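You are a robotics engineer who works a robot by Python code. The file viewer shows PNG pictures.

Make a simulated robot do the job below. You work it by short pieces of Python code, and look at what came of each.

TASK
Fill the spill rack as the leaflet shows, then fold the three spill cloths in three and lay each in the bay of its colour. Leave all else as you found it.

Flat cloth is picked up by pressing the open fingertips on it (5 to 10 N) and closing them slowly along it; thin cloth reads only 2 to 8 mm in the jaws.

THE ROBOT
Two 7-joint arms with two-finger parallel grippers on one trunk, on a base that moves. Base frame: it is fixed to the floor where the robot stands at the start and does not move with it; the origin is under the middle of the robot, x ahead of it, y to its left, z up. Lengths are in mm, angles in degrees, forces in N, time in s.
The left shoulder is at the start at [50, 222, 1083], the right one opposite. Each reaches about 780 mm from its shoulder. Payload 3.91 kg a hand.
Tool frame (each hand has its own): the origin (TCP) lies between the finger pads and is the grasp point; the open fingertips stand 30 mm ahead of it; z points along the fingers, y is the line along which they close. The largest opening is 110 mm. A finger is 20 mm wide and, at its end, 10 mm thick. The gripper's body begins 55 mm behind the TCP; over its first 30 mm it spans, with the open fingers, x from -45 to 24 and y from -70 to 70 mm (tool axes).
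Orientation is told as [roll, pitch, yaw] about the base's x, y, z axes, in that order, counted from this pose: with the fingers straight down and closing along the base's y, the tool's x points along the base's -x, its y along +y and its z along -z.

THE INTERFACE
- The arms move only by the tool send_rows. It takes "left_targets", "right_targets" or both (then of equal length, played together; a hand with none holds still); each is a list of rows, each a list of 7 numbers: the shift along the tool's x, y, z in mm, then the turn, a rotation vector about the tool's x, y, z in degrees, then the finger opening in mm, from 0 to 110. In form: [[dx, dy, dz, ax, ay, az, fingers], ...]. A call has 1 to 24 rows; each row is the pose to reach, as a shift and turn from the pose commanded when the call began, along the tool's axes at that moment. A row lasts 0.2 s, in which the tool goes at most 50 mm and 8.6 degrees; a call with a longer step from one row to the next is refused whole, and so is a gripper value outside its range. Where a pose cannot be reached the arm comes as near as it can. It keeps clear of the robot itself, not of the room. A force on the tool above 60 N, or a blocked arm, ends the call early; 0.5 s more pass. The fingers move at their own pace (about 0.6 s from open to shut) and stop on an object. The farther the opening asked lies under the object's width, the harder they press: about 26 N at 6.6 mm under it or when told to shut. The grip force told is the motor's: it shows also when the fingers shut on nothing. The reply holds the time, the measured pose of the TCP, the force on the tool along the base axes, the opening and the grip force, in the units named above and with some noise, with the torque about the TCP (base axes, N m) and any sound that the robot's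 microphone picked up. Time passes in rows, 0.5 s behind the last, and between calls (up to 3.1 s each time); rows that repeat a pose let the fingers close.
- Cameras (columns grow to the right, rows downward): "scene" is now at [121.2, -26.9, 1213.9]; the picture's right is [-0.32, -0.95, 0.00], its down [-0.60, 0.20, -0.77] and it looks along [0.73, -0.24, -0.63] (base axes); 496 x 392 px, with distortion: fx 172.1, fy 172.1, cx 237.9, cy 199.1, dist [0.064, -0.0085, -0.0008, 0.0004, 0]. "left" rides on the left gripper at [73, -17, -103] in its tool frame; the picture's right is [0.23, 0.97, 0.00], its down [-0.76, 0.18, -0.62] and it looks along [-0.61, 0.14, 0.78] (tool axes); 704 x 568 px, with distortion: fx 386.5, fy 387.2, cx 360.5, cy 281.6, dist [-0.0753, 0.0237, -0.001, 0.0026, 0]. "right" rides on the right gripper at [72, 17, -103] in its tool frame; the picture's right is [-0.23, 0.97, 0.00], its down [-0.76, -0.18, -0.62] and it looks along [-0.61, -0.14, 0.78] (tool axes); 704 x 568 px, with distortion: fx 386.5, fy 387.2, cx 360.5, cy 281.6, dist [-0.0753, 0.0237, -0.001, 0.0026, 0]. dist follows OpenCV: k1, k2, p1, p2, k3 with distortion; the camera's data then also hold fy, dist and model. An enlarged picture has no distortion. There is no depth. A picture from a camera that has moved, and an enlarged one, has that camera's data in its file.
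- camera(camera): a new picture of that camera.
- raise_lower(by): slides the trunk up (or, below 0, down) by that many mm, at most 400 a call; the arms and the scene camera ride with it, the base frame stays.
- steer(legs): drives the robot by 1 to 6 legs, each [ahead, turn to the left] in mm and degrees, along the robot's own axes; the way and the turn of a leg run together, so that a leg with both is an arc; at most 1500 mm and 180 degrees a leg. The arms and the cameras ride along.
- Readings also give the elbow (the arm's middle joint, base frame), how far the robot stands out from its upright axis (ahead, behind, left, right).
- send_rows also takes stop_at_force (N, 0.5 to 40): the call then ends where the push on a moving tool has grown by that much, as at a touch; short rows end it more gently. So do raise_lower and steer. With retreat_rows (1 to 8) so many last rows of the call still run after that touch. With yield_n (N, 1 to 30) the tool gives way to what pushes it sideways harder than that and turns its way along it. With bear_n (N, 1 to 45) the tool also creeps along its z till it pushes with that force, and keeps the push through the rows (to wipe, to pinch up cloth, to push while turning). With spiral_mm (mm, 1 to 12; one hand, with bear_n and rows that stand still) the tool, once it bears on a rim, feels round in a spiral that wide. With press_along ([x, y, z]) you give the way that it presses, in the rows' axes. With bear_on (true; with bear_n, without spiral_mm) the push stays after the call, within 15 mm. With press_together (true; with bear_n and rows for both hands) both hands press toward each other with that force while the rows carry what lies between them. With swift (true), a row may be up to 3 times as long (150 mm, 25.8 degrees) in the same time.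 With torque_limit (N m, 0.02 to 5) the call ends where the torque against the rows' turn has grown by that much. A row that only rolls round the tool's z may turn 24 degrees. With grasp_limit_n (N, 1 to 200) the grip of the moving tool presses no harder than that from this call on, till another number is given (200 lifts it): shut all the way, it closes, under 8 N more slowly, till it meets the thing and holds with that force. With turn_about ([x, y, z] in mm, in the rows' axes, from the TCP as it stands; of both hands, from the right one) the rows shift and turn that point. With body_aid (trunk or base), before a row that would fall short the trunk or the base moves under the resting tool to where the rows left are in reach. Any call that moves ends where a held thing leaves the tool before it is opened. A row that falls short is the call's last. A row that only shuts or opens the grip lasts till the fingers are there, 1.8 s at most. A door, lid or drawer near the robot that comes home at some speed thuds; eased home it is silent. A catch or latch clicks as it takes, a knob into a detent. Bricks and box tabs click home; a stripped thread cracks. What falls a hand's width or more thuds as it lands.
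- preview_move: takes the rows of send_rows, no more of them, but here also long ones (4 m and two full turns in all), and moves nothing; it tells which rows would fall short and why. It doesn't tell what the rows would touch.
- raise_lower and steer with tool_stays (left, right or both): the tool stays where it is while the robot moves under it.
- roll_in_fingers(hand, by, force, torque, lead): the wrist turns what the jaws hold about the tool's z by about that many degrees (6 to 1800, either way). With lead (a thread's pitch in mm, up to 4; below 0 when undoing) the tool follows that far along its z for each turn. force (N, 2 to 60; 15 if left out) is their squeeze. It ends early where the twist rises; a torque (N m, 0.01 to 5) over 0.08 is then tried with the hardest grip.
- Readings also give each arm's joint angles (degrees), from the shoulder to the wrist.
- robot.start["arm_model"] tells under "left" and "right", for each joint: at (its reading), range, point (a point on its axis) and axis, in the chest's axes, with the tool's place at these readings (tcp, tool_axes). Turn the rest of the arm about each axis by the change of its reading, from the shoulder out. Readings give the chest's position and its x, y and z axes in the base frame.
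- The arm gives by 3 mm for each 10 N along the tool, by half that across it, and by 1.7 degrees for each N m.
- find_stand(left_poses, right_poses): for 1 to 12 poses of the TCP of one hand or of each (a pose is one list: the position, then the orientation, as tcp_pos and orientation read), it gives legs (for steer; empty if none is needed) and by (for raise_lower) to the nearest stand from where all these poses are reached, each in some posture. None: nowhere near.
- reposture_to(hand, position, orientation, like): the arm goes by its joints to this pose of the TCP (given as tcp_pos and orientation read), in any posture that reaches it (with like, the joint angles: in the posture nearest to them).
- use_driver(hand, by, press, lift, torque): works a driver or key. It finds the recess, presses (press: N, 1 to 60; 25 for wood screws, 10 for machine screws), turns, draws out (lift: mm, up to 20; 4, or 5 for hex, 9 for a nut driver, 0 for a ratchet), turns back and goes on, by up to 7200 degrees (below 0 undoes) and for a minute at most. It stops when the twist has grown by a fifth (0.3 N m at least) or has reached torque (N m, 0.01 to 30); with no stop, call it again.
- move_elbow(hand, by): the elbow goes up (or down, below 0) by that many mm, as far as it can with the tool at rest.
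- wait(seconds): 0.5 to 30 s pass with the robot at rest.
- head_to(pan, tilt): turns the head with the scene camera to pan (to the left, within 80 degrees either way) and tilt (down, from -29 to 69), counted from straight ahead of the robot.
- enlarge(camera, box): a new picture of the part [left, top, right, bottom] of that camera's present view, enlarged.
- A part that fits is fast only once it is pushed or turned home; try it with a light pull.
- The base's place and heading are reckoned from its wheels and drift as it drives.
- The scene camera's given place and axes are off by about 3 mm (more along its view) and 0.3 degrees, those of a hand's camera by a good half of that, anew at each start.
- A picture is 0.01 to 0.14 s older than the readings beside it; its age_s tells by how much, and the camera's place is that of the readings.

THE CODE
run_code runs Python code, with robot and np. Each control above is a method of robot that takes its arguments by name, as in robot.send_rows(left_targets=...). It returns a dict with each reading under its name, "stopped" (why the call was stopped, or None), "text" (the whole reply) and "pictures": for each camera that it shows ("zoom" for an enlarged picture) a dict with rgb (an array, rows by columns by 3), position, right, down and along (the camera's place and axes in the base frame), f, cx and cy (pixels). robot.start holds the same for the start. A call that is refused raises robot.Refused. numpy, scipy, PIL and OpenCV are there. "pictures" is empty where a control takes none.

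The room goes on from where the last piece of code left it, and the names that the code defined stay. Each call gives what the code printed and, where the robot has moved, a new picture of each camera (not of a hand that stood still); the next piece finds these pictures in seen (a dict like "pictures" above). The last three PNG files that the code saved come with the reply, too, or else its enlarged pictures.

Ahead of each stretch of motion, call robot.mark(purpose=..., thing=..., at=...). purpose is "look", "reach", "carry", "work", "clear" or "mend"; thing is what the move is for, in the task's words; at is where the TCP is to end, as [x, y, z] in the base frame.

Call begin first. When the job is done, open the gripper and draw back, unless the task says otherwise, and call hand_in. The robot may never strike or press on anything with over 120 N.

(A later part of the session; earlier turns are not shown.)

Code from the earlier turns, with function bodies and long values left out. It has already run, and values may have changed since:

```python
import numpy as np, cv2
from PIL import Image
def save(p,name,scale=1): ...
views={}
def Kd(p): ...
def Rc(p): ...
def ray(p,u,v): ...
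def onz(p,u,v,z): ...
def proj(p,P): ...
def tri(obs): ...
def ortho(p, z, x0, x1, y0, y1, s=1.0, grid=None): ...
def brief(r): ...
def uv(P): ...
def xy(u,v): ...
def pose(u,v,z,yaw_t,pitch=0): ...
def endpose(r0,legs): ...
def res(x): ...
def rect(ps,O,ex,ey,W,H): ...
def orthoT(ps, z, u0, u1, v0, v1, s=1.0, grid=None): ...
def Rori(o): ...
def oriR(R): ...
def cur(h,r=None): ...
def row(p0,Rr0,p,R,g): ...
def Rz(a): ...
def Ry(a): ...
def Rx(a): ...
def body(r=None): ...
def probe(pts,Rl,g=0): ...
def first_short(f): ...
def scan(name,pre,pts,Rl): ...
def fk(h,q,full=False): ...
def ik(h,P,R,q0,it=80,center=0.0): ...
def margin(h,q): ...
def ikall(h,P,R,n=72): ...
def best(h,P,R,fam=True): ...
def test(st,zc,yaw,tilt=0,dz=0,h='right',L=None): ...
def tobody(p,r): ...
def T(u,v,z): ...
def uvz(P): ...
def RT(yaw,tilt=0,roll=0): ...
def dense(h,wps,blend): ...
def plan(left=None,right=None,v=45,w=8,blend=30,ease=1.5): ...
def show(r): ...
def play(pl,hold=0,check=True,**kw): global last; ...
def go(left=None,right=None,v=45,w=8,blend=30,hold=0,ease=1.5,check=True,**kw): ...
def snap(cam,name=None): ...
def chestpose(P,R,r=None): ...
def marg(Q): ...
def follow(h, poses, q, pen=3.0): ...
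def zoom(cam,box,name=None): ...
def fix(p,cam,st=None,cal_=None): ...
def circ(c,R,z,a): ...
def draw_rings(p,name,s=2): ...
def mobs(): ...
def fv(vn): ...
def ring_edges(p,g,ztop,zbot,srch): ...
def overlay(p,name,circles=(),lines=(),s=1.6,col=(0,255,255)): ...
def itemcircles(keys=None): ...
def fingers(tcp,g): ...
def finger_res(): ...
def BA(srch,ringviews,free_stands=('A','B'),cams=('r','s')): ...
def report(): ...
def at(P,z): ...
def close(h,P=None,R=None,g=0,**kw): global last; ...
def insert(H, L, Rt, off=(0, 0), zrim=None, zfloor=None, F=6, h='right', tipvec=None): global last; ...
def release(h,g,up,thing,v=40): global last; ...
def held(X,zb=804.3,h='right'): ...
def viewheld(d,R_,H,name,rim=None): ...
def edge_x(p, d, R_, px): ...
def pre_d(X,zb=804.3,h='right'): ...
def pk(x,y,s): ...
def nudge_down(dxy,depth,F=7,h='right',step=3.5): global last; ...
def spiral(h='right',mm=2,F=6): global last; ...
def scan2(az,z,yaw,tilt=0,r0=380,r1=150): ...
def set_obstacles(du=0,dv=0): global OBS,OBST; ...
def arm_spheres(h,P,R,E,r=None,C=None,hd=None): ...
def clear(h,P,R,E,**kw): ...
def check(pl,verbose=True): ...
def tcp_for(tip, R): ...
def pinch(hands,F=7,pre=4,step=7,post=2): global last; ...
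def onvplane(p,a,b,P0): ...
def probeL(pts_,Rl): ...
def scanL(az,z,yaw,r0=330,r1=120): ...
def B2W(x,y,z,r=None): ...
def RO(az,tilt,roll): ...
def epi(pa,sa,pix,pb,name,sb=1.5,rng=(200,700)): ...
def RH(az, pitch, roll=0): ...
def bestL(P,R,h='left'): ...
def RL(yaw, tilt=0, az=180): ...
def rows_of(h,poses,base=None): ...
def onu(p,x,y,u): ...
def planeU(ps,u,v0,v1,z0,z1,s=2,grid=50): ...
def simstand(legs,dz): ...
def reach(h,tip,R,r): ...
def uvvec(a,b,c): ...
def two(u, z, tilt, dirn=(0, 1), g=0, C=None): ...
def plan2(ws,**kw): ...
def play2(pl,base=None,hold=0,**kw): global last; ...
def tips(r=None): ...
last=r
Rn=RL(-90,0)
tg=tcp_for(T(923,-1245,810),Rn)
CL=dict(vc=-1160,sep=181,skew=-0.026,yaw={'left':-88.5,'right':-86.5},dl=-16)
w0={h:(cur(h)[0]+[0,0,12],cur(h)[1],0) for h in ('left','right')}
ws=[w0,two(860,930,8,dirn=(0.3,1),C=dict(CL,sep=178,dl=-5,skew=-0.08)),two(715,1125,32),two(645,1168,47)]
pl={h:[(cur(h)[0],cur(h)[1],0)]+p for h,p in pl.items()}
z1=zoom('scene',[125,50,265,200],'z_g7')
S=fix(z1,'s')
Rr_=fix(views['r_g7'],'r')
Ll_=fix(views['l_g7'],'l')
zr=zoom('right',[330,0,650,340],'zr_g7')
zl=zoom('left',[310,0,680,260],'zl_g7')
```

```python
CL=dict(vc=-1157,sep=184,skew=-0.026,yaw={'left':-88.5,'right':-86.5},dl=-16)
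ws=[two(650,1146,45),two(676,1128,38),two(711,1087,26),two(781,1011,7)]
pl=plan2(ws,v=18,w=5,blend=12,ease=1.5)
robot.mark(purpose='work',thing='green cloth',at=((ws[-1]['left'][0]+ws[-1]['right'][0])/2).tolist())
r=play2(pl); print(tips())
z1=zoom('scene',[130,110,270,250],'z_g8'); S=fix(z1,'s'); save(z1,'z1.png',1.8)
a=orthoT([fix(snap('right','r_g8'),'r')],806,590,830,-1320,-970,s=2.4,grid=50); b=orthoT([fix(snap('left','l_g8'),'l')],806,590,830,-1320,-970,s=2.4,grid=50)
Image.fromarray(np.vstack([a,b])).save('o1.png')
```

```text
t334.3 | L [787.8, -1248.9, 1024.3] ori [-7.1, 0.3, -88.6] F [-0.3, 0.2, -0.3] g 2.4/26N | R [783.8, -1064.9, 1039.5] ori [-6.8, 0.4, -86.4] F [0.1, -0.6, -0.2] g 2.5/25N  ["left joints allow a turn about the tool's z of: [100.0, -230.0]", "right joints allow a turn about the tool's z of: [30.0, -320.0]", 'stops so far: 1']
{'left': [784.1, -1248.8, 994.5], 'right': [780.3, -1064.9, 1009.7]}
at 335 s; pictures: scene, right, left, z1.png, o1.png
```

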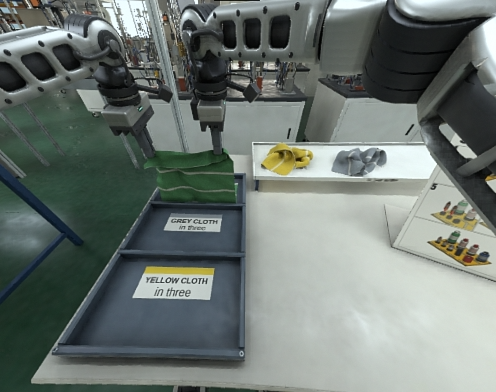

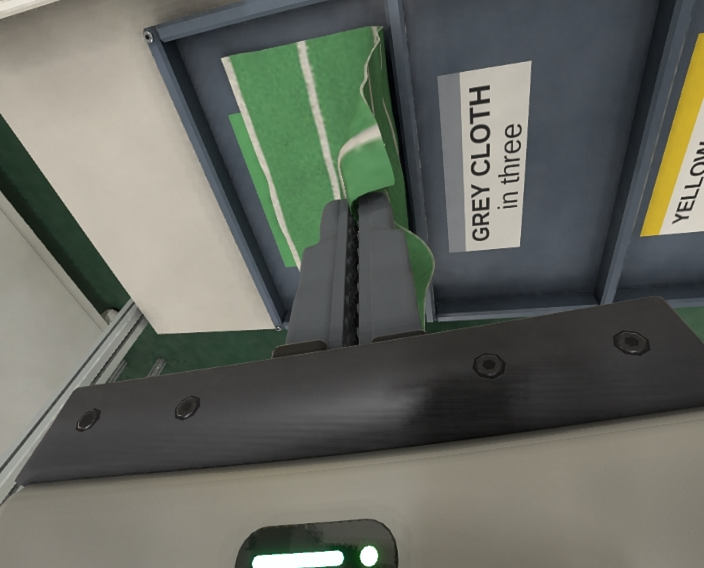

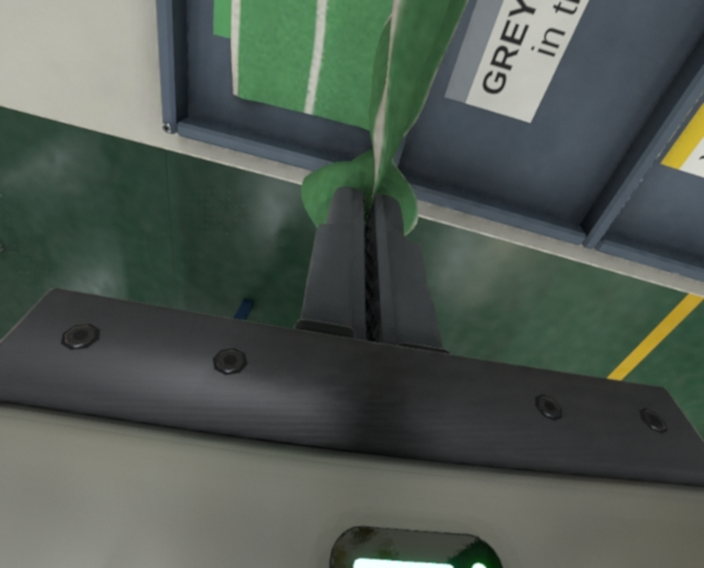

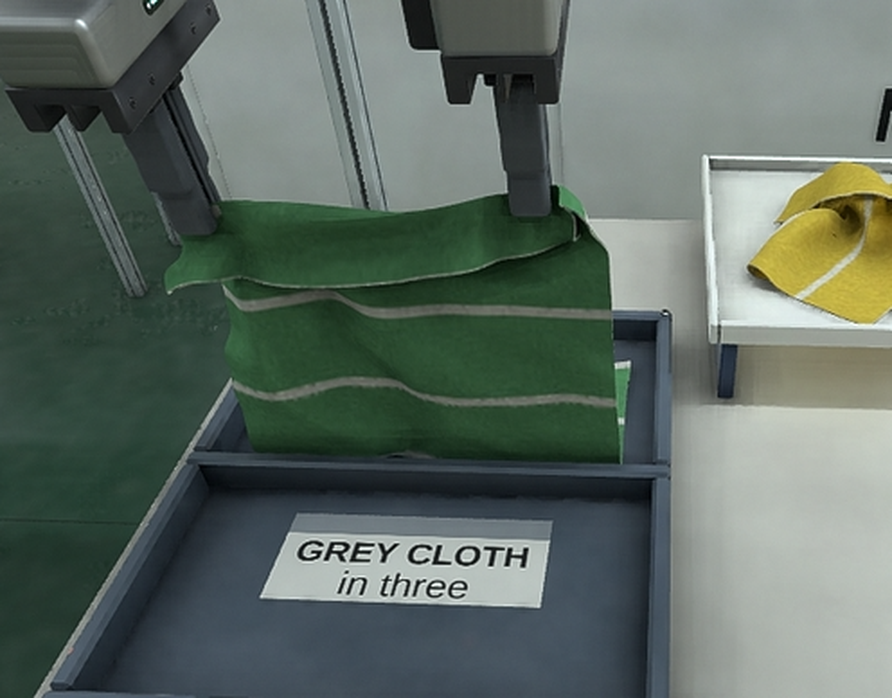

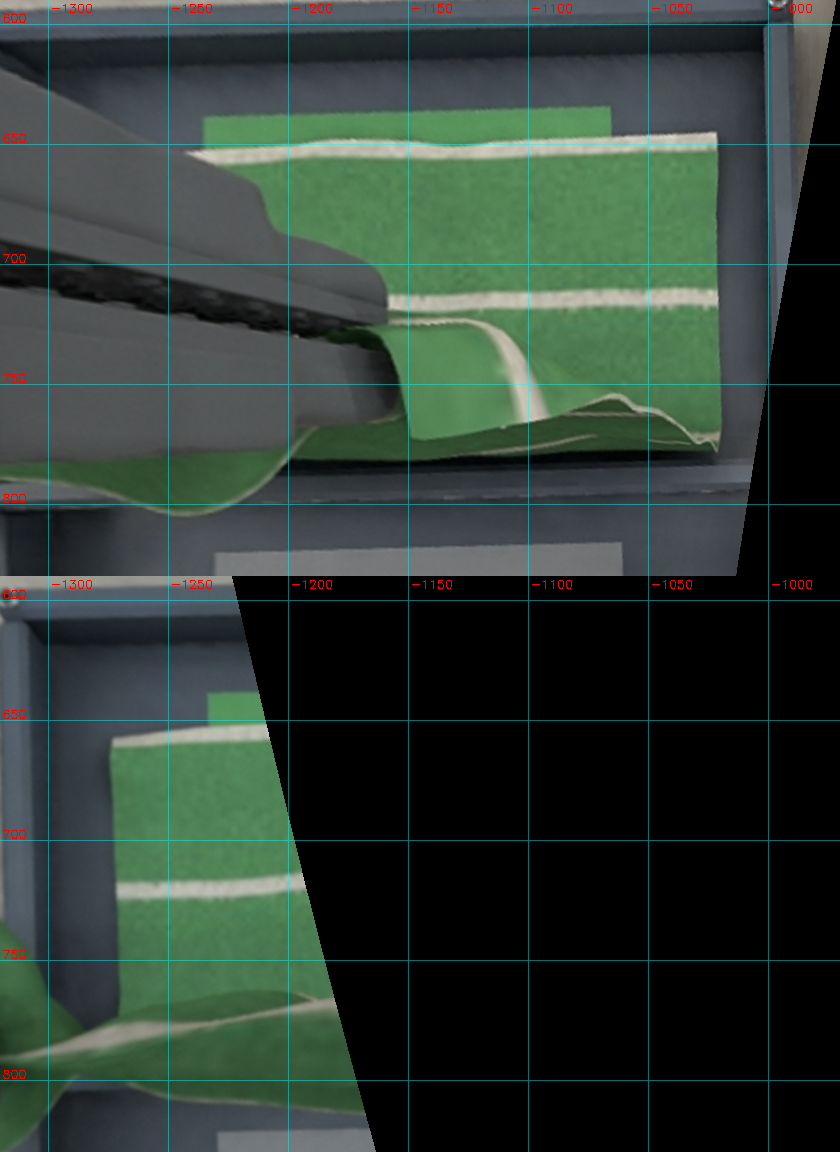

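```python
ws=[two(751,1000,10),two(701,954,22),two(657,905,32),two(641,883,35)]
pl=plan2(ws,v=18,w=5,blend=15,ease=1.5); check(pl)
robot.mark(purpose='work',thing='green cloth',at=((ws[-1]['left'][0]+ws[-1]['right'][0])/2).tolist())
r=play2(pl); print(tips())
z1=zoom('scene',[140,140,260,230],'z_g9'); S=fix(z1,'s'); save(z1,'z1.png',1.8)
a=orthoT([fix(snap('right','r_g9'),'r')],809,590,830,-1320,-970,s=2.4,grid=50); b=orthoT([fix(snap('left','l_g9'),'l')],809,590,830,-1320,-970,s=2.4,grid=50)
c=orthoT([S],809,590,830,-1320,-970,s=2.4,grid=50)
Image.fromarray(np.vstack([a,c])).save('o1.png')
```

```text
left rows 12 clear (67, 'bays', 'body') row 12 margin 20 end q [83.0, 14.0, -86.0, 43.0, -110.0, 54.0, -66.0] elbow [ 1049.7 -1312.5  1066.4]
right rows 12 clear (83, 'bays', 'body') row 12 margin 18 end q [100.0, -3.0, -128.0, 46.0, -87.0, 52.0, 154.0] elbow [ 952.  -856.9 1142.9]
t338.0 | L [659.9, -1248.3, 891.2] ori [-35.1, -0.3, -88.6] F [-0.2, -0.6, -1.1] g 2.4/26N | R [654.7, -1066.1, 907.0] ori [-35.0, 0.7, -86.7] F [0.0, -0.4, -0.7] g 2.5/27N  ["left joints allow a turn about the tool's z of: [100.0, -240.0]", "right joints allow a turn about the tool's z of: [20.0, -320.0]", 'stops so far: 1']
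{'left': [642.6, -1248.8, 866.7], 'right': [637.5, -1066.8, 882.4]}
at 338 s; pictures: scene, right, left, z1.png, o1.png
```

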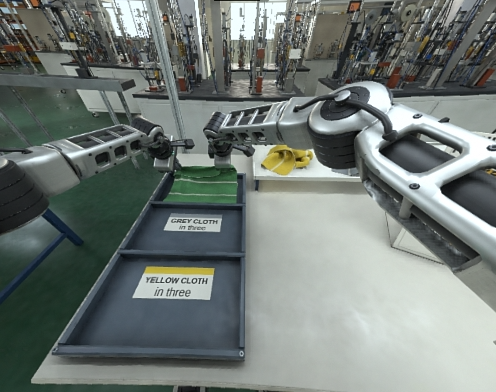

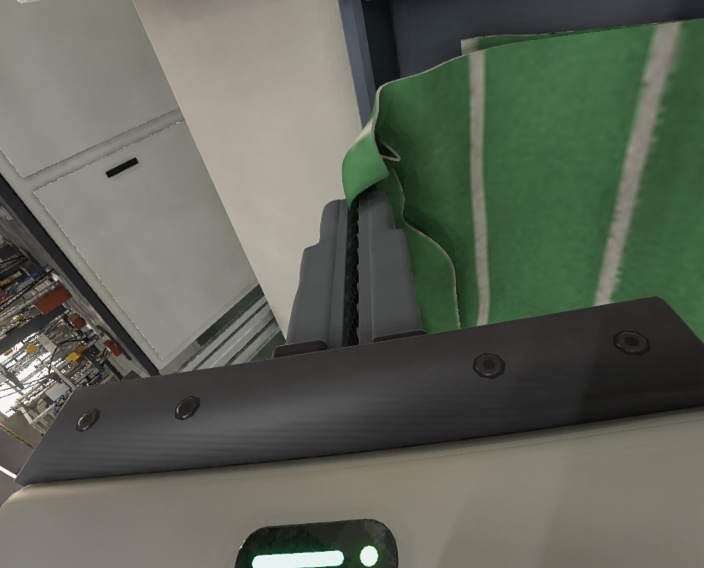

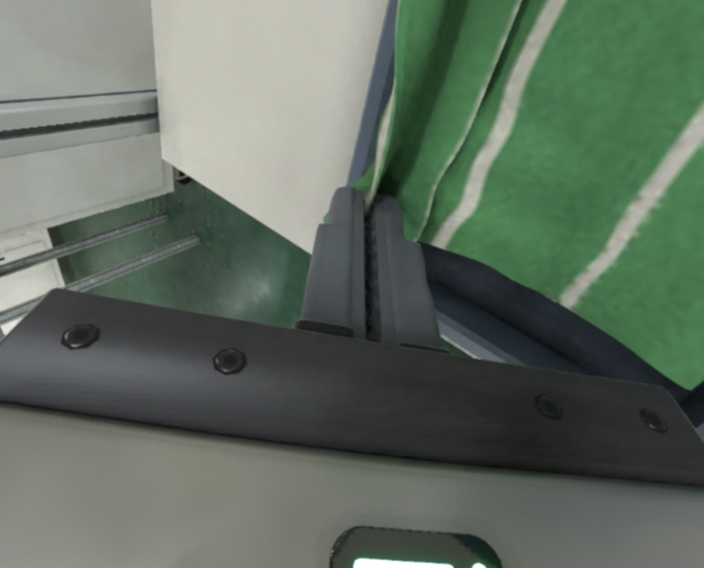

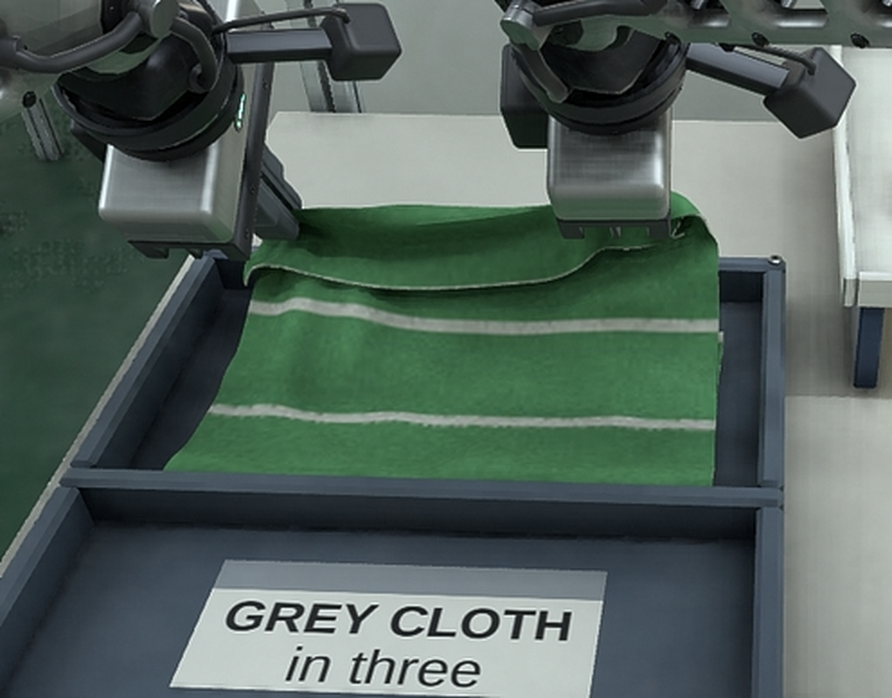

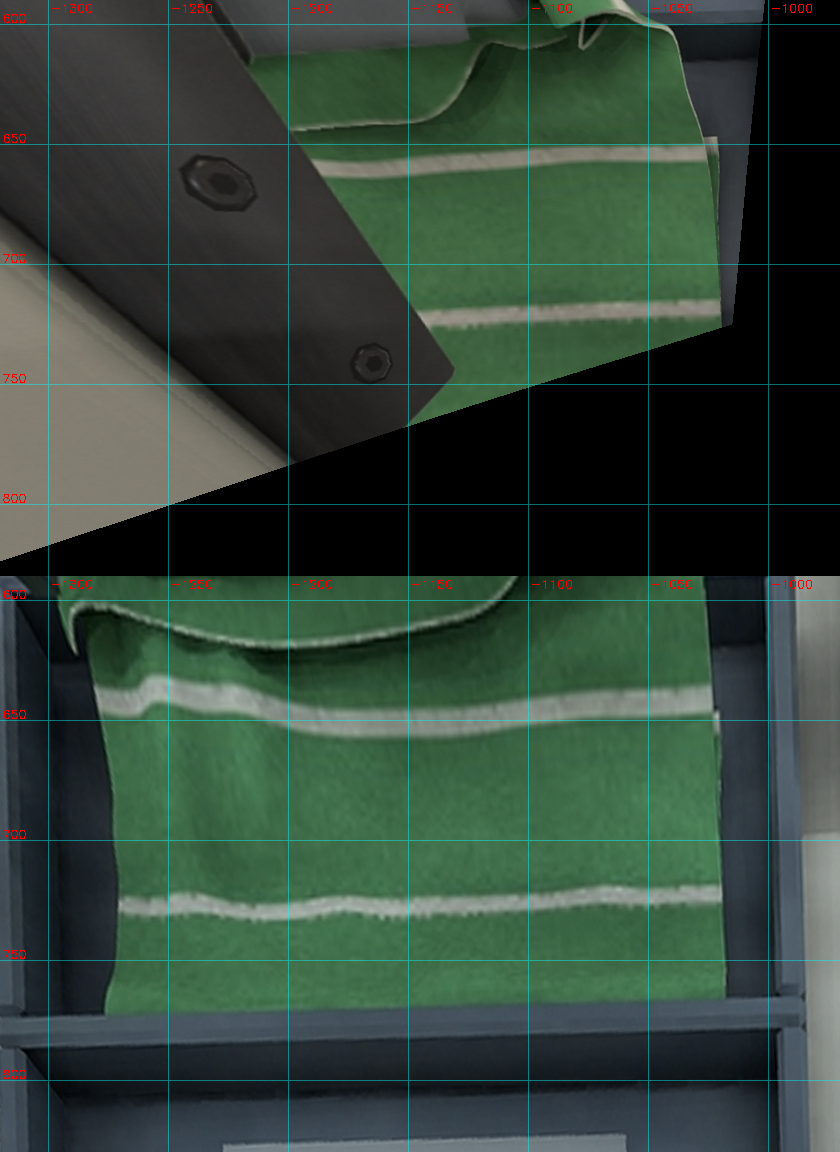

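```python
ws=[two(680,874,26,dirn=(0.4,0.9)),two(709,852,17,dirn=(0.8,0.6)),two(719,830,12,dirn=(0.95,0.3)),two(720,814,11,dirn=(1,0))]
pl=plan2(ws,v=13,w=5,blend=10,ease=1.5); check(pl)
robot.mark(purpose='work',thing='green cloth',at=((ws[-1]['left'][0]+ws[-1]['right'][0])/2).tolist())
r=play2(pl); print(tips()); print(r['left_joint angles'],r['right_joint angles'])
z1=zoom('scene',[140,140,260,230],'z_g10'); S=fix(z1,'s'); save(z1,'z1.png',1.8)
a=orthoT([fix(snap('right','r_g10'),'r')],809,590,830,-1320,-970,s=2.4,grid=50); b=orthoT([fix(snap('left','l_g10'),'l')],809,590,830,-1320,-970,s=2.4,grid=50)
Image.fromarray(np.vstack([a,b])).save('o1.png')
```

```text
left rows 10 clear (42, 'bays', 'body') row 10 margin 15 end q [83.0, 4.0, -89.0, 23.0, -95.0, 73.0, -81.0] elbow [ 1034.6 -1262.9  1064.2]
right rows 10 clear (41, 'bays', 'body') row 10 margin 19 end q [92.0, -3.0, -119.0, 40.0, -74.0, 66.0, 140.0] elbow [ 950.1 -860.1 1104.1]
t340.3 | L [712.3, -1248.0, 845.0] ori [-11.2, 0.4, -88.5] F [1.8, 0.6, 3.6] g 2.4/26N | R [722.4, -1064.5, 848.1] ori [-11.6, 0.4, -86.6] F [-1.1, -0.7, 3.7] g 2.5/26N  ["left joints allow a turn about the tool's z of: [90.0, -250.0]", "right joints allow a turn about the tool's z of: [30.0, -310.0]", 'stops so far: 1']
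{'left': [706.5, -1248.0, 815.6], 'right': [716.4, -1064.6, 818.7]}
[82.3, 5.7, -87.5, 25.4, -96.4, 72.8, -79.9] [92.0, -2.7, -117.1, 40.7, -77.1, 67.0, 141.2]
at 340 s; pictures: scene, right, left, z1.png, o1.png
```

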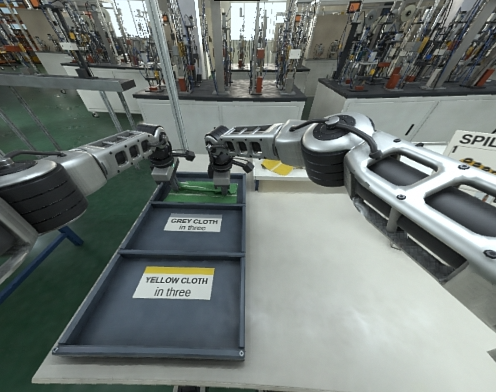

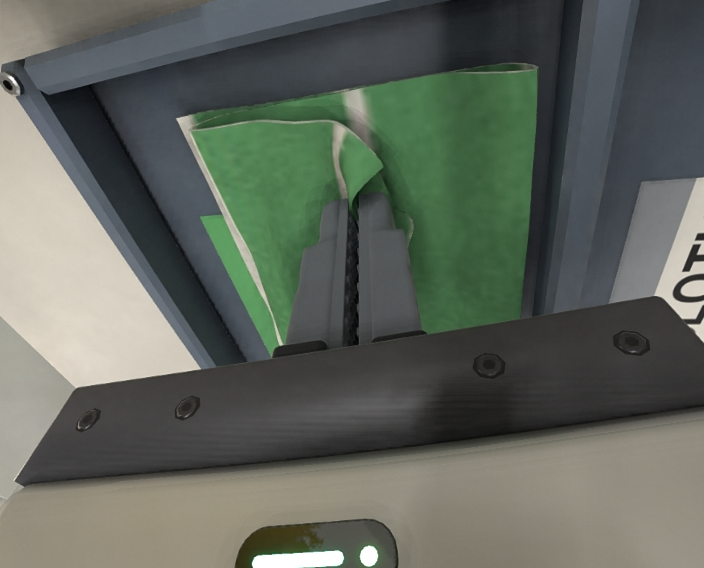

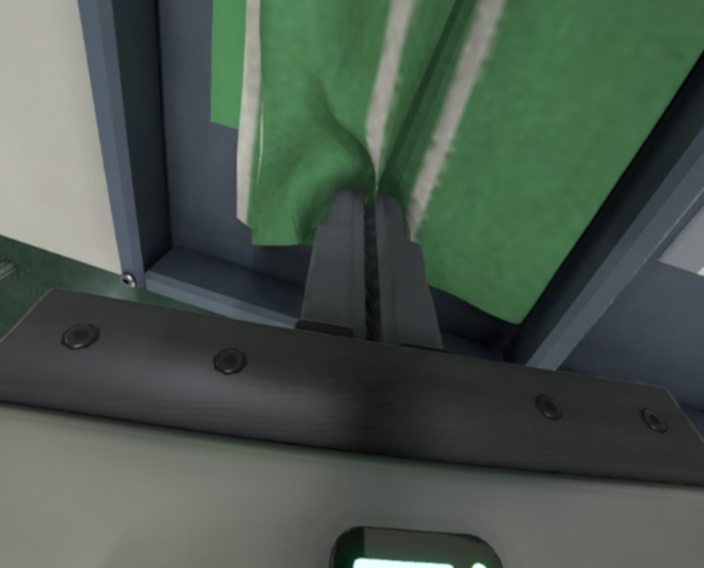

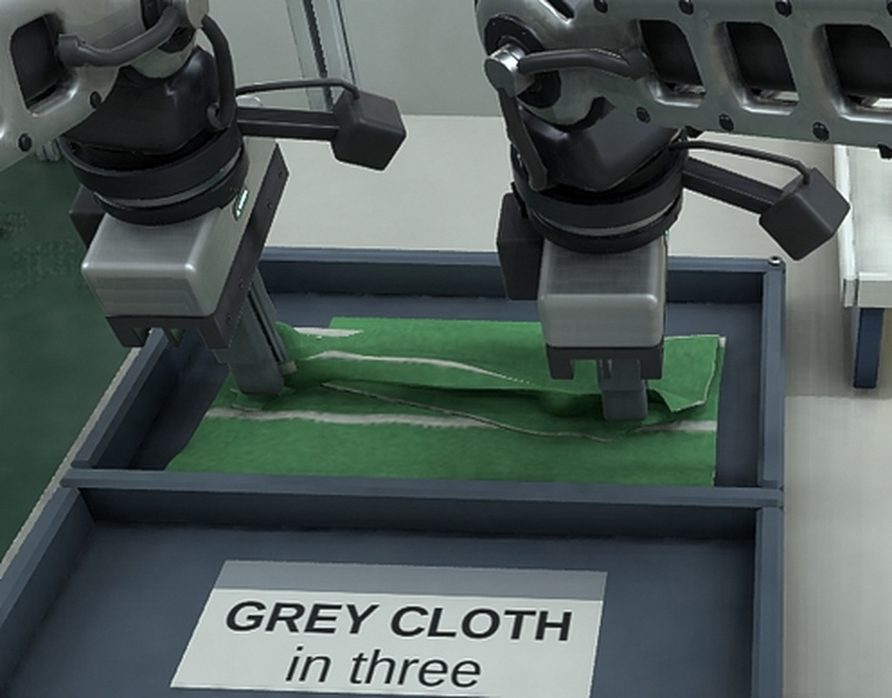

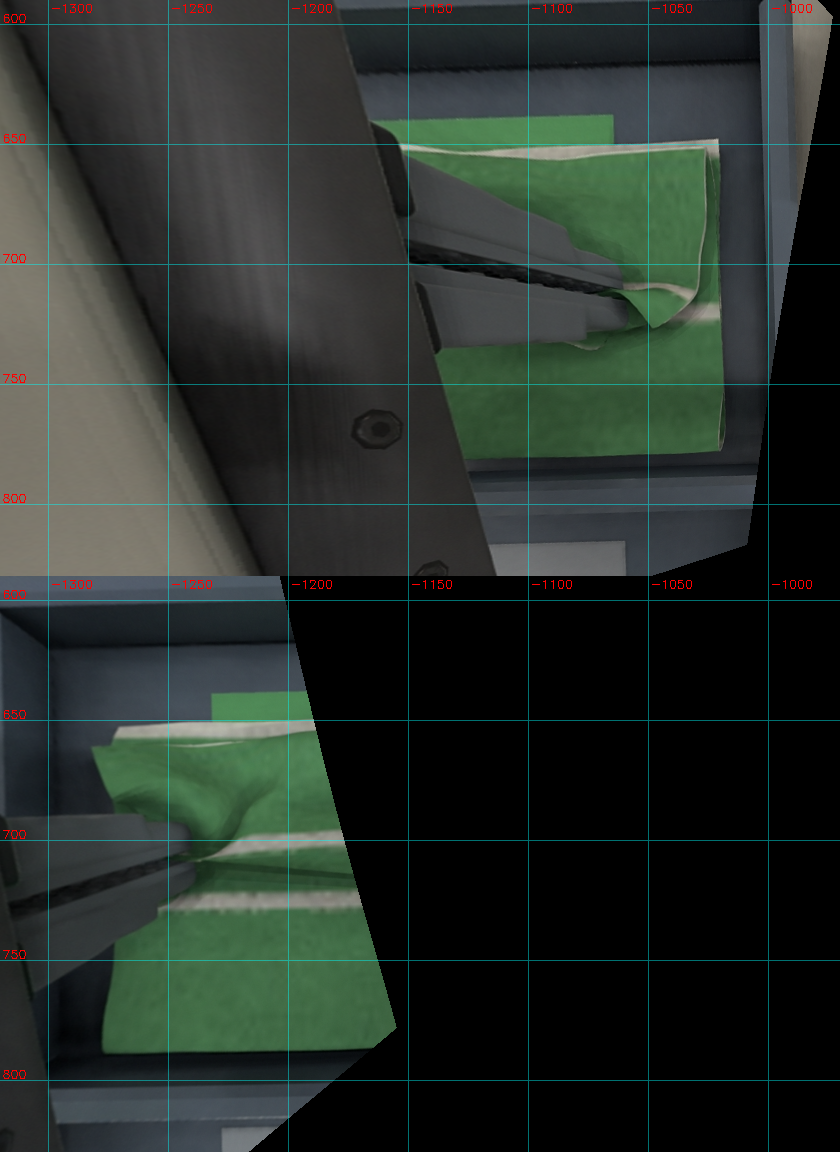

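```python
def lr(L,R_,tilt,g=(0,0),C=None,v=None):
    # fingertip (u,z) of each hand
    C=C or CL; out={}
    for i,(h,s,p) in enumerate((('left',-1,L),('right',1,R_))):
        tl=tilt[i] if hasattr(tilt,'__len__') else tilt
        R=RL(C['yaw'][h],tl,180-np.degrees(C['skew'])); vv=C['vc']+s*C['sep']/2 if v is None else v[i]
        out[h]=(T(p[0],vv,p[1])-30*R[:,2],R,g[i])
    return out
ws=[lr((704,836),(717,838),12),lr((697,854),(708,857),14)]
pl=plan2(ws,v=13,w=5,blend=8,ease=1.2); check(pl)
robot.mark(purpose='mend',thing='green cloth',at=((ws[-1]['left'][0]+ws[-1]['right'][0])/2).tolist())
r=play2(pl); print(tips())
z1=zoom('scene',[140,140,260,230],'z_g11'); S=fix(z1,'s'); save(z1,'z1.png',1.8)
```

```text
left rows 5 clear (49, 'bays', 'body') row 1 margin 17 end q [86.0, 7.0, -87.0, 29.0, -97.0, 74.0, -78.0] elbow [ 1036.9 -1278.4  1081.4]
right rows 5 clear (51, 'bays', 'body') row 1 margin 21 end q [97.0, -2.0, -117.0, 43.0, -77.0, 68.0, 142.0] elbow [ 948.7 -851.6 1127.6]
t341.9 | L [703.7, -1248.8, 881.4] ori [-13.9, -0.4, -88.4] F [0.1, 0.5, -0.1] g 2.4/26N | R [714.4, -1064.8, 881.0] ori [-13.3, 0.4, -86.6] F [-1.0, -1.3, -0.4] g 2.5/26N  ["left joints allow a turn about the tool's z of: [90.0, -250.0]", "right joints allow a turn about the tool's z of: [30.0, -310.0]", 'stops so far: 1']
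{'left': [696.5, -1249.2, 852.3], 'right': [707.5, -1065.0, 851.8]}
at 342 s; pictures: scene, right, left, z1.png
```

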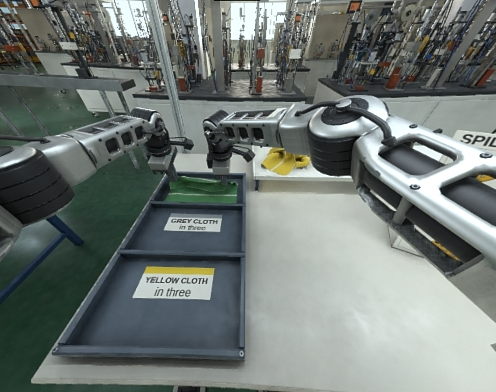

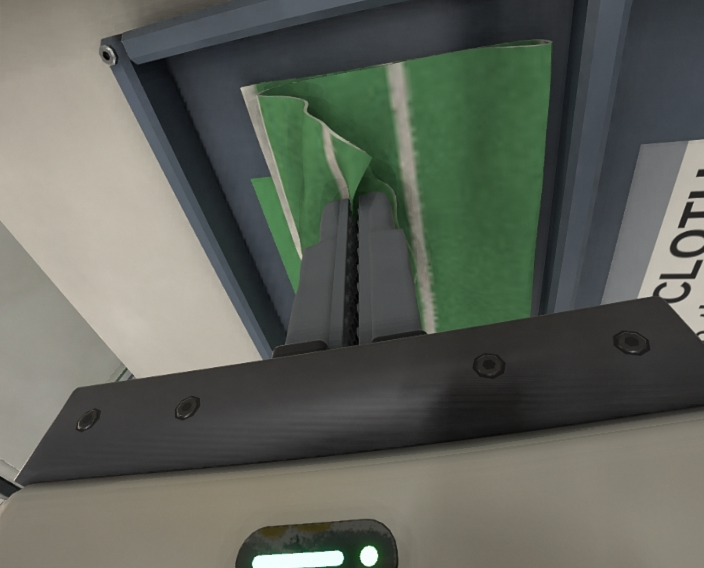

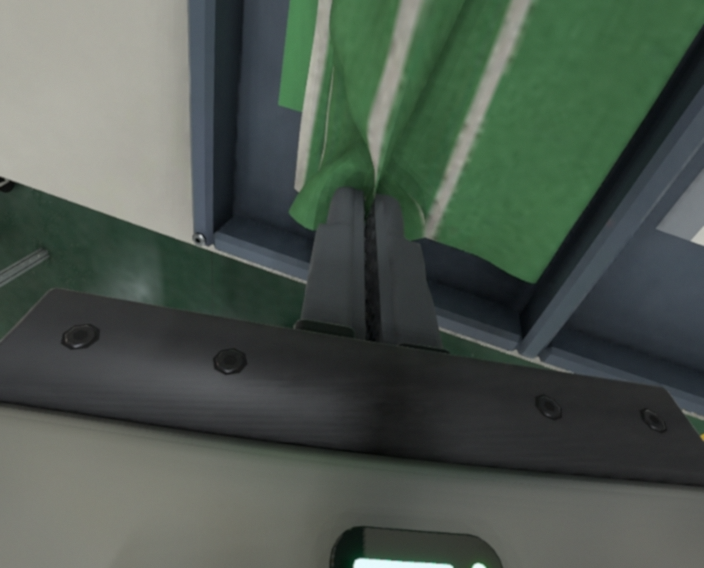

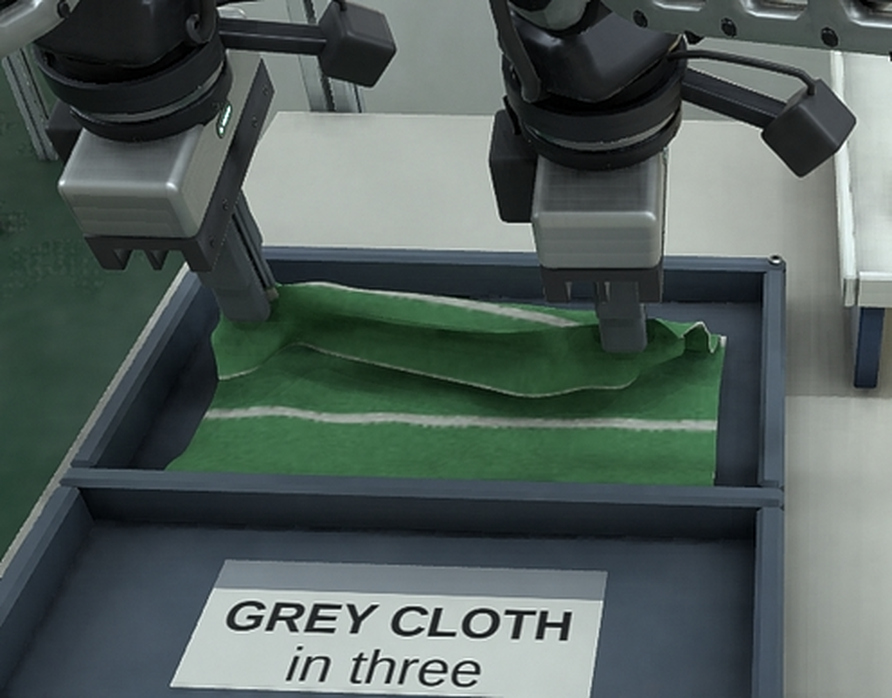

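```python
for u in (880,900,920,940):
    for tl in (0,):
        print(u,tl,reach('left',T(u+3,-1256,808),RL(-88.5,tl),last),reach('right',T(u-3,-1030,808),RL(-88.5,tl),last),reach('right',T(u-3,-1030,808),RL(91.5,tl),last))
print('drape with wider grip')
for nm,u,z,tl in [('start',650,1195,50),('c1',781,1060,10),('c2',640,930,35),('end',765,815,0),('end',765,815,5)]:
    print('  ',nm,tl,reach('left',T(u+3,-1260,z),RL(-88.5,tl),last),reach('right',T(u-3,-1032,z),RL(-88.5,tl),last),reach('right',T(u-3,-1032,z),RL(91.5,tl),last))
for nm,u,z,tl in [('g start',830,1195,20),('g c1',960,1060,10),('g c1',960,1060,0),('g c2',820,930,10),('g end',945,815,0),('y start',1010,1195,0),('y c1',1140,1060,0),('y c2',1000,930,0),('y end',1125,815,0)]:
    print('  ',nm,tl,reach('left',T(u+3,-1255,z),RL(-88.5,tl),last),reach('right',T(u-3,-1027,z),RL(-88.5,tl),last),reach('right',T(u-3,-1027,z),RL(91.5,tl),last))
```

```text
880 0 (450, 40, [92, 37, -107, 88, -88, 74, -50]) (449, 9, [112, 5, -136, 88, -59, 51, 163]) (449, 40, [91, 17, -106, 88, -88, 75, -9])
900 0 (430, 39, [93, 40, -108, 94, -89, 74, -47]) (434, 7, [116, 2, -139, 93, -56, 47, 165]) (434, 41, [92, 18, -106, 93, -89, 74, -5])
920 0 (411, 38, [89, 44, -102, 99, -93, 77, -45]) (418, 5, [119, -1, -142, 97, -53, 42, 167]) (418, 41, [92, 18, -106, 97, -90, 74, -1])
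940 0 (391, 38, [89, 47, -103, 104, -94, 77, -42]) (403, 3, [122, -4, -144, 101, -50, 38, 168]) (403, 40, [92, 18, -106, 101, -91, 75, 3])
drape with wider grip
   start 50 (557, 37, [104, 14, -59, 45, -119, 75, -74]) (547, 29, [115, 6, -86, 50, -116, 82, 143]) (547, 29, [117, 6, -91, 50, -112, 80, -36])
   c1 10 (534, 29, [122, 20, -118, 57, -60, 85, -70]) (524, 26, [127, 6, -121, 61, -54, 83, 145]) (524, 30, [125, 7, -117, 61, -59, 85, -34])
   c2 35 (557, 36, [80, 13, -60, 44, -125, 67, -74]) (540, 27, [81, 7, -70, 54, -137, 80, 144]) (540, 32, [90, 9, -89, 54, -121, 73, -30])
   end 0 (562, 33, [85, 14, -97, 41, -87, 81, -74]) (545, 28, [93, 5, -114, 52, -72, 74, 143]) (545, 31, [85, 8, -95, 52, -90, 82, -36])
   end 5 (544, 41, [88, 20, -103, 52, -85, 74, -68]) (528, 24, [75, 10, -76, 59, -113, 89, 148]) (528, 33, [85, 10, -95, 59, -95, 80, -30])
   g start 20 (515, 28, [141, 25, -119, 65, -55, 87, -67]) (517, 24, [144, 6, -119, 64, -51, 89, 148]) (517, 26, [144, 6, -119, 64, -51, 89, -32])
   g c1 10 (370, 28, [141, 48, -119, 110, -63, 83, -47]) (394, 11, [159, 4, -132, 104, -30, 62, 158]) (394, 33, [135, 17, -105, 104, -58, 82, -1])
   g c1 0 (405, 25, [139, 42, -122, 100, -55, 89, -52]) (419, 16, [150, 8, -128, 97, -29, 72, 156]) (419, 33, [137, 15, -112, 97, -45, 81, -11])
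   g c2 10 (467, 38, [105, 34, -105, 82, -82, 77, -54]) (461, 13, [126, 7, -134, 84, -56, 59, 157]) (461, 37, [108, 17, -107, 84, -81, 78, -15])
   g end 0 (385, 38, [91, 47, -104, 106, -93, 77, -42]) (397, 3, [124, -3, -143, 103, -50, 38, 169]) (397, 40, [93, 19, -106, 103, -91, 75, 4])
   y start 0 (444, 11, [159, 36, -127, 90, -39, 104, -59]) (466, 12, [158, 9, -116, 83, -24, 95, 160]) (466, 17, [151, 12, -107, 83, -31, 98, -14])
   y c1 0 (259, 9, [140, 69, -97, 135, -49, 104, -30]) (330, 25, [123, 10, -76, 119, -52, 90, -146]) (330, 25, [144, 12, -93, 119, -38, 75, 18])
   y c2 0 (328, 24, [105, 56, -98, 120, -80, 90, -37]) (355, 10, [148, -3, -137, 113, -28, 44, 160]) (355, 31, [125, 14, -115, 113, -62, 65, 6])
   y end 0 (214, None) (292, 16, [120, -7, -122, 128, -84, 45, -135]) (292, 16, [120, -7, -122, 128, -84, 45, 45])
at 342 s; pictures: none, as the robot has not moved
```

```python
CG=dict(CL,vc=-1150)
ws=[two(700,935,18),two(765,1080,18),two(850,1196,12,C=CG),two(928,1180,5,C=CG),two(930,1160,5,C=CG)]
pl=plan2(ws,v=30,w=5,blend=[40,50,40,10],ease=2.5); check(pl)
robot.mark(purpose='mend',thing='green cloth',at=((ws[-1]['left'][0]+ws[-1]['right'][0])/2).tolist())
r=play2(pl); print(tips())
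z1=zoom('scene',[70,60,270,290],'z_g12'); S=fix(z1,'s'); save(z1,'z1.png',1.6)
Image.fromarray(planeU(S,930,-1320,-980,790,1210,s=2.2)).save('p.png')
```

```text
left rows 18 clear (84, 'bays', 'body') row 1 margin 4 end q [125.0, 38.0, -90.0, 86.0, -66.0, 109.0, -48.0] elbow [ 1158.5 -1404.2  1244.6]
right rows 18 clear (85, 'bays', 'body') row 1 margin 10 end q [137.0, 8.0, -102.0, 73.0, -49.0, 98.0, 162.0] elbow [1026.2 -787.1 1316.7]
t346.0 | L [935.2, -1242.2, 1176.0] ori [-4.9, -0.1, -88.5] F [-0.9, -0.4, -0.3] g 2.4/26N | R [932.3, -1060.6, 1188.3] ori [-5.1, 0.8, -86.5] F [0.3, -0.3, -0.6] g 2.5/26N  ["left joints allow a turn about the tool's z of: [120.0, -240.0]", "right joints allow a turn about the tool's z of: [30.0, -340.0]", 'stops so far: 1']
{'left': [932.7, -1242.3, 1146.1], 'right': [929.6, -1060.4, 1158.4]}
at 347 s; pictures: scene, right, left, z1.png, p.png
```

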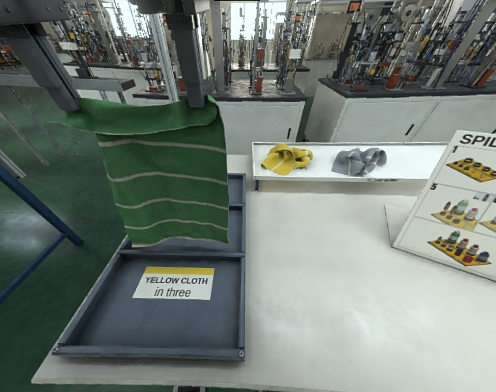

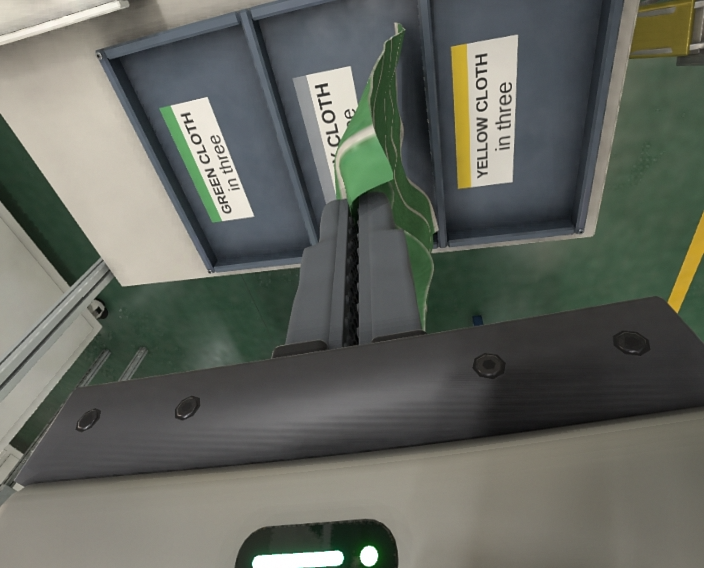

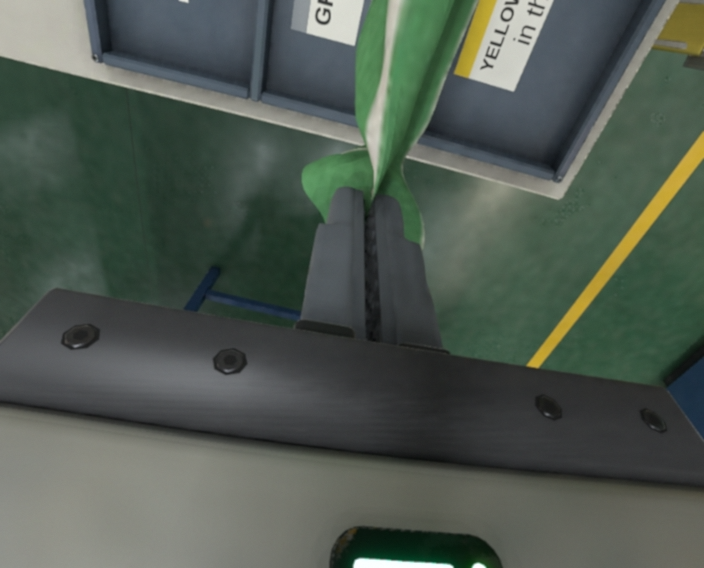

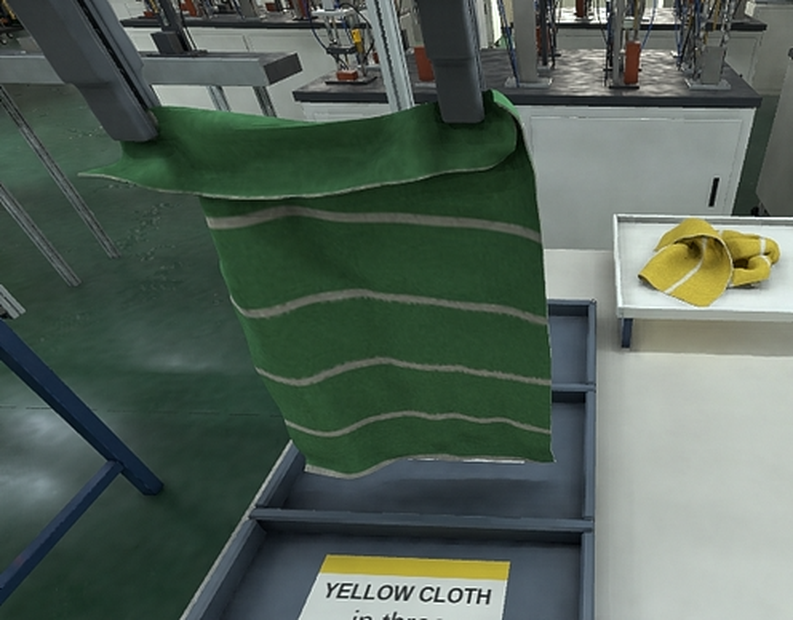

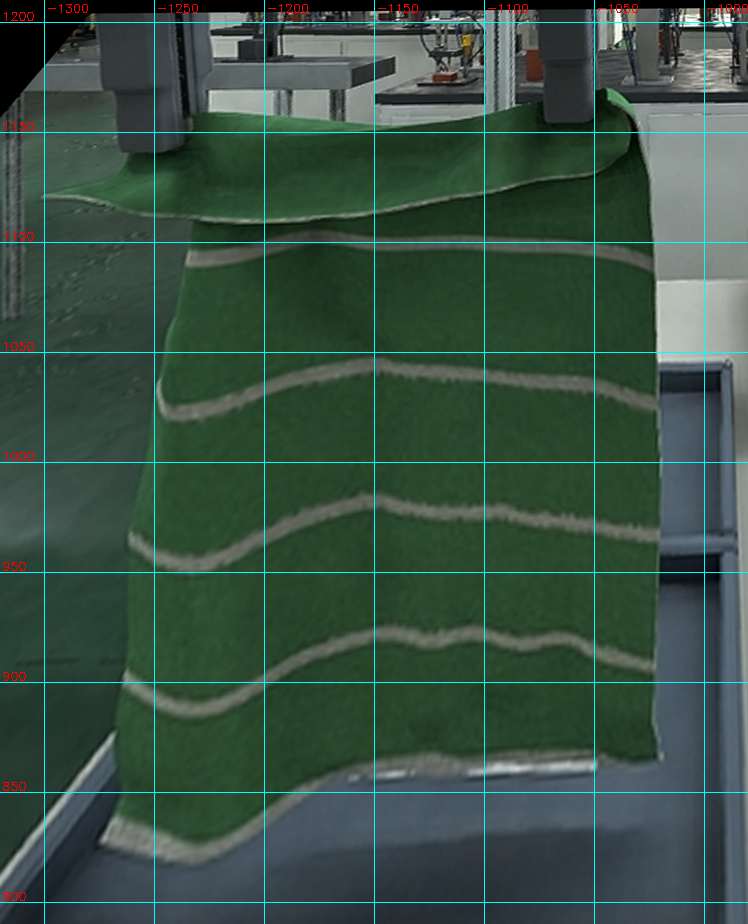

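```python
z1=zoom('scene',[70,60,270,290],'z_g13'); S=fix(z1,'s'); save(z1,'z1.png',1.6)
pr=snap('right','r_g13'); zr=zoom('right',[300,0,480,300],'zr_g13'); save(zr,'zr.png',1.2)
Image.fromarray(np.vstack([orthoT([S],822,860,1000,-1320,-970,s=2.4,grid=50),orthoT([fix(pr,'r')],822,860,1000,-1320,-970,s=2.4,grid=50)])).save('o1.png')
```

```text
at 350 s; pictures: z1.png, zr.png, o1.png
```

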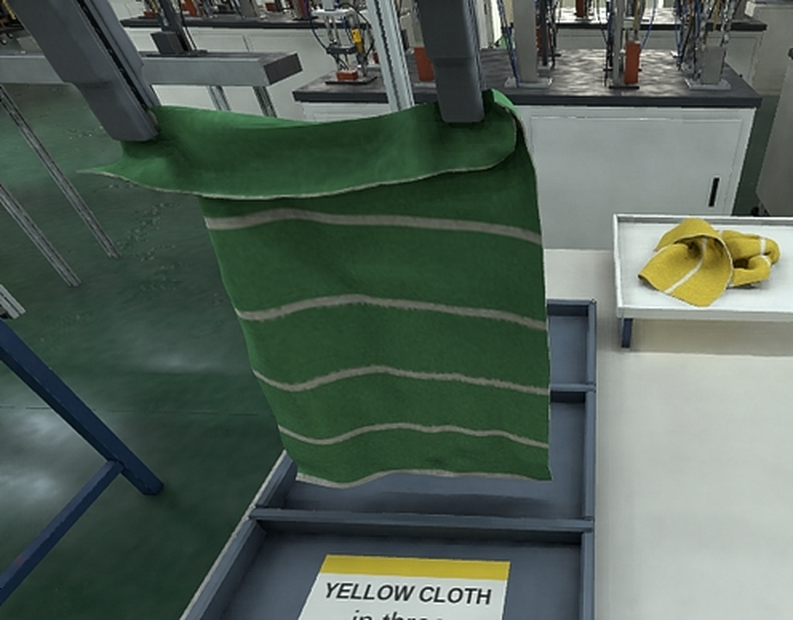

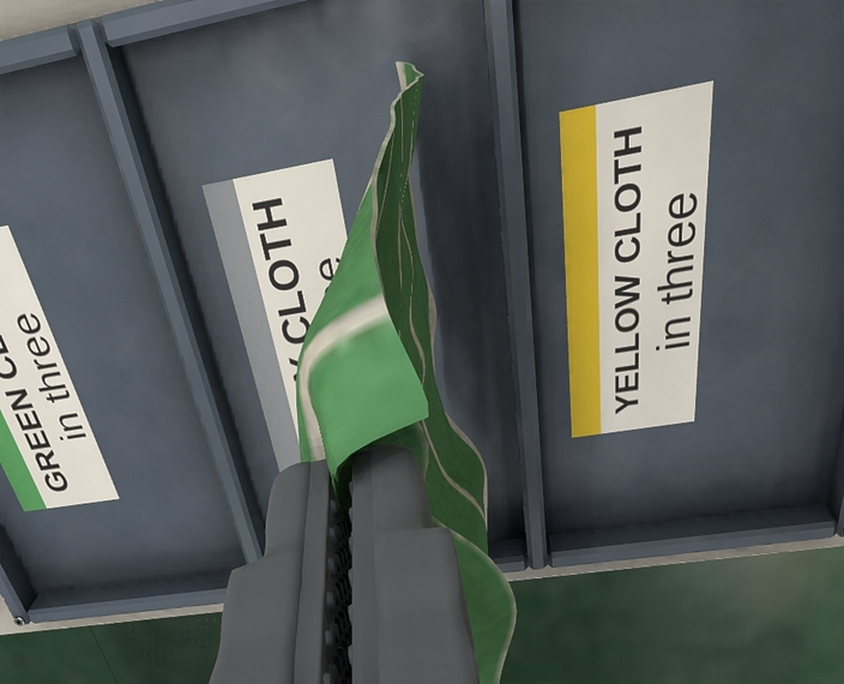

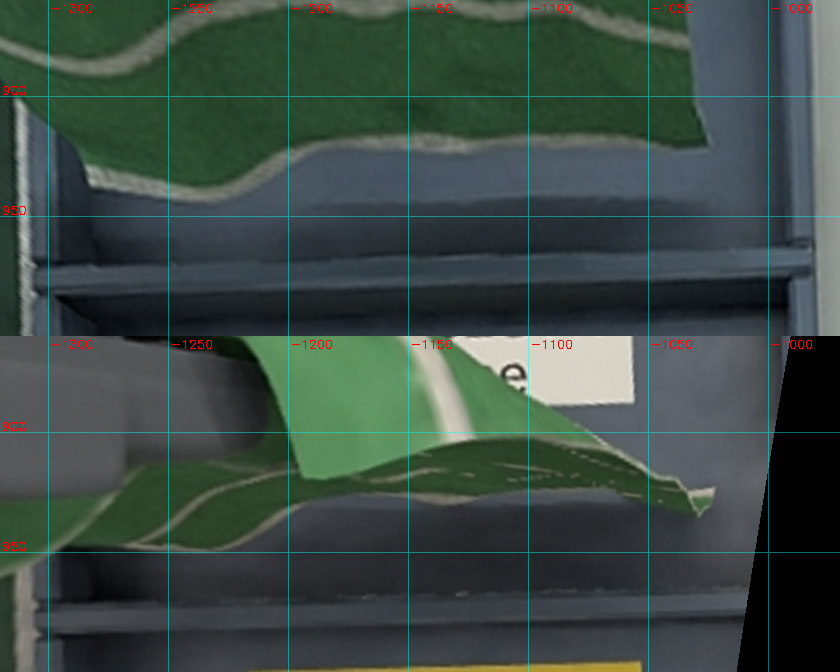

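```python
CG=dict(CL,vc=-1146,dl=-14)
ws=[two(927,1138,5,C=CG),two(894,1123,7,C=CG),two(855,1080,9,C=CG),two(785,992,13,C=CG),two(700,884,22,C=CG),two(672,852,25,C=CG)]
pl=plan2(ws,v=24,w=5,blend=12,ease=2); check(pl)
robot.mark(purpose='mend',thing='green cloth',at=((ws[-1]['left'][0]+ws[-1]['right'][0])/2).tolist())
r=play2(pl); print(tips())
z1=zoom('scene',[110,150,270,280],'z_g14'); S=fix(z1,'s'); save(z1,'z1.png',1.8)
Image.fromarray(orthoT([S],806,780,990,-1320,-970,s=2.6,grid=50)).save('o1.png')
```

```text
left rows 19 clear (49, 'bays', 'body') row 19 margin 12 end q [86.0, 13.0, -97.0, 42.0, -96.0, 58.0, -67.0] elbow [ 1044.7 -1304.4  1078.6]
right rows 19 clear (64, 'bays', 'body') row 19 margin 13 end q [99.0, -1.0, -126.0, 47.0, -81.0, 57.0, 148.0] elbow [ 947.  -845.9 1135.2]
t354.4 | L [686.4, -1237.0, 864.4] ori [-24.8, 0.1, -88.7] F [0.2, 0.5, -0.8] g 2.4/26N | R [682.7, -1053.3, 880.2] ori [-25.2, 0.7, -86.8] F [0.3, -1.0, 0.0] g 2.5/26N  ["left joints allow a turn about the tool's z of: [100.0, -240.0]", "right joints allow a turn about the tool's z of: [20.0, -320.0]", 'stops so far: 1']
{'left': [673.8, -1237.2, 837.2], 'right': [669.9, -1053.6, 853.1]}
at 354 s; pictures: scene, right, left, z1.png, o1.png
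```

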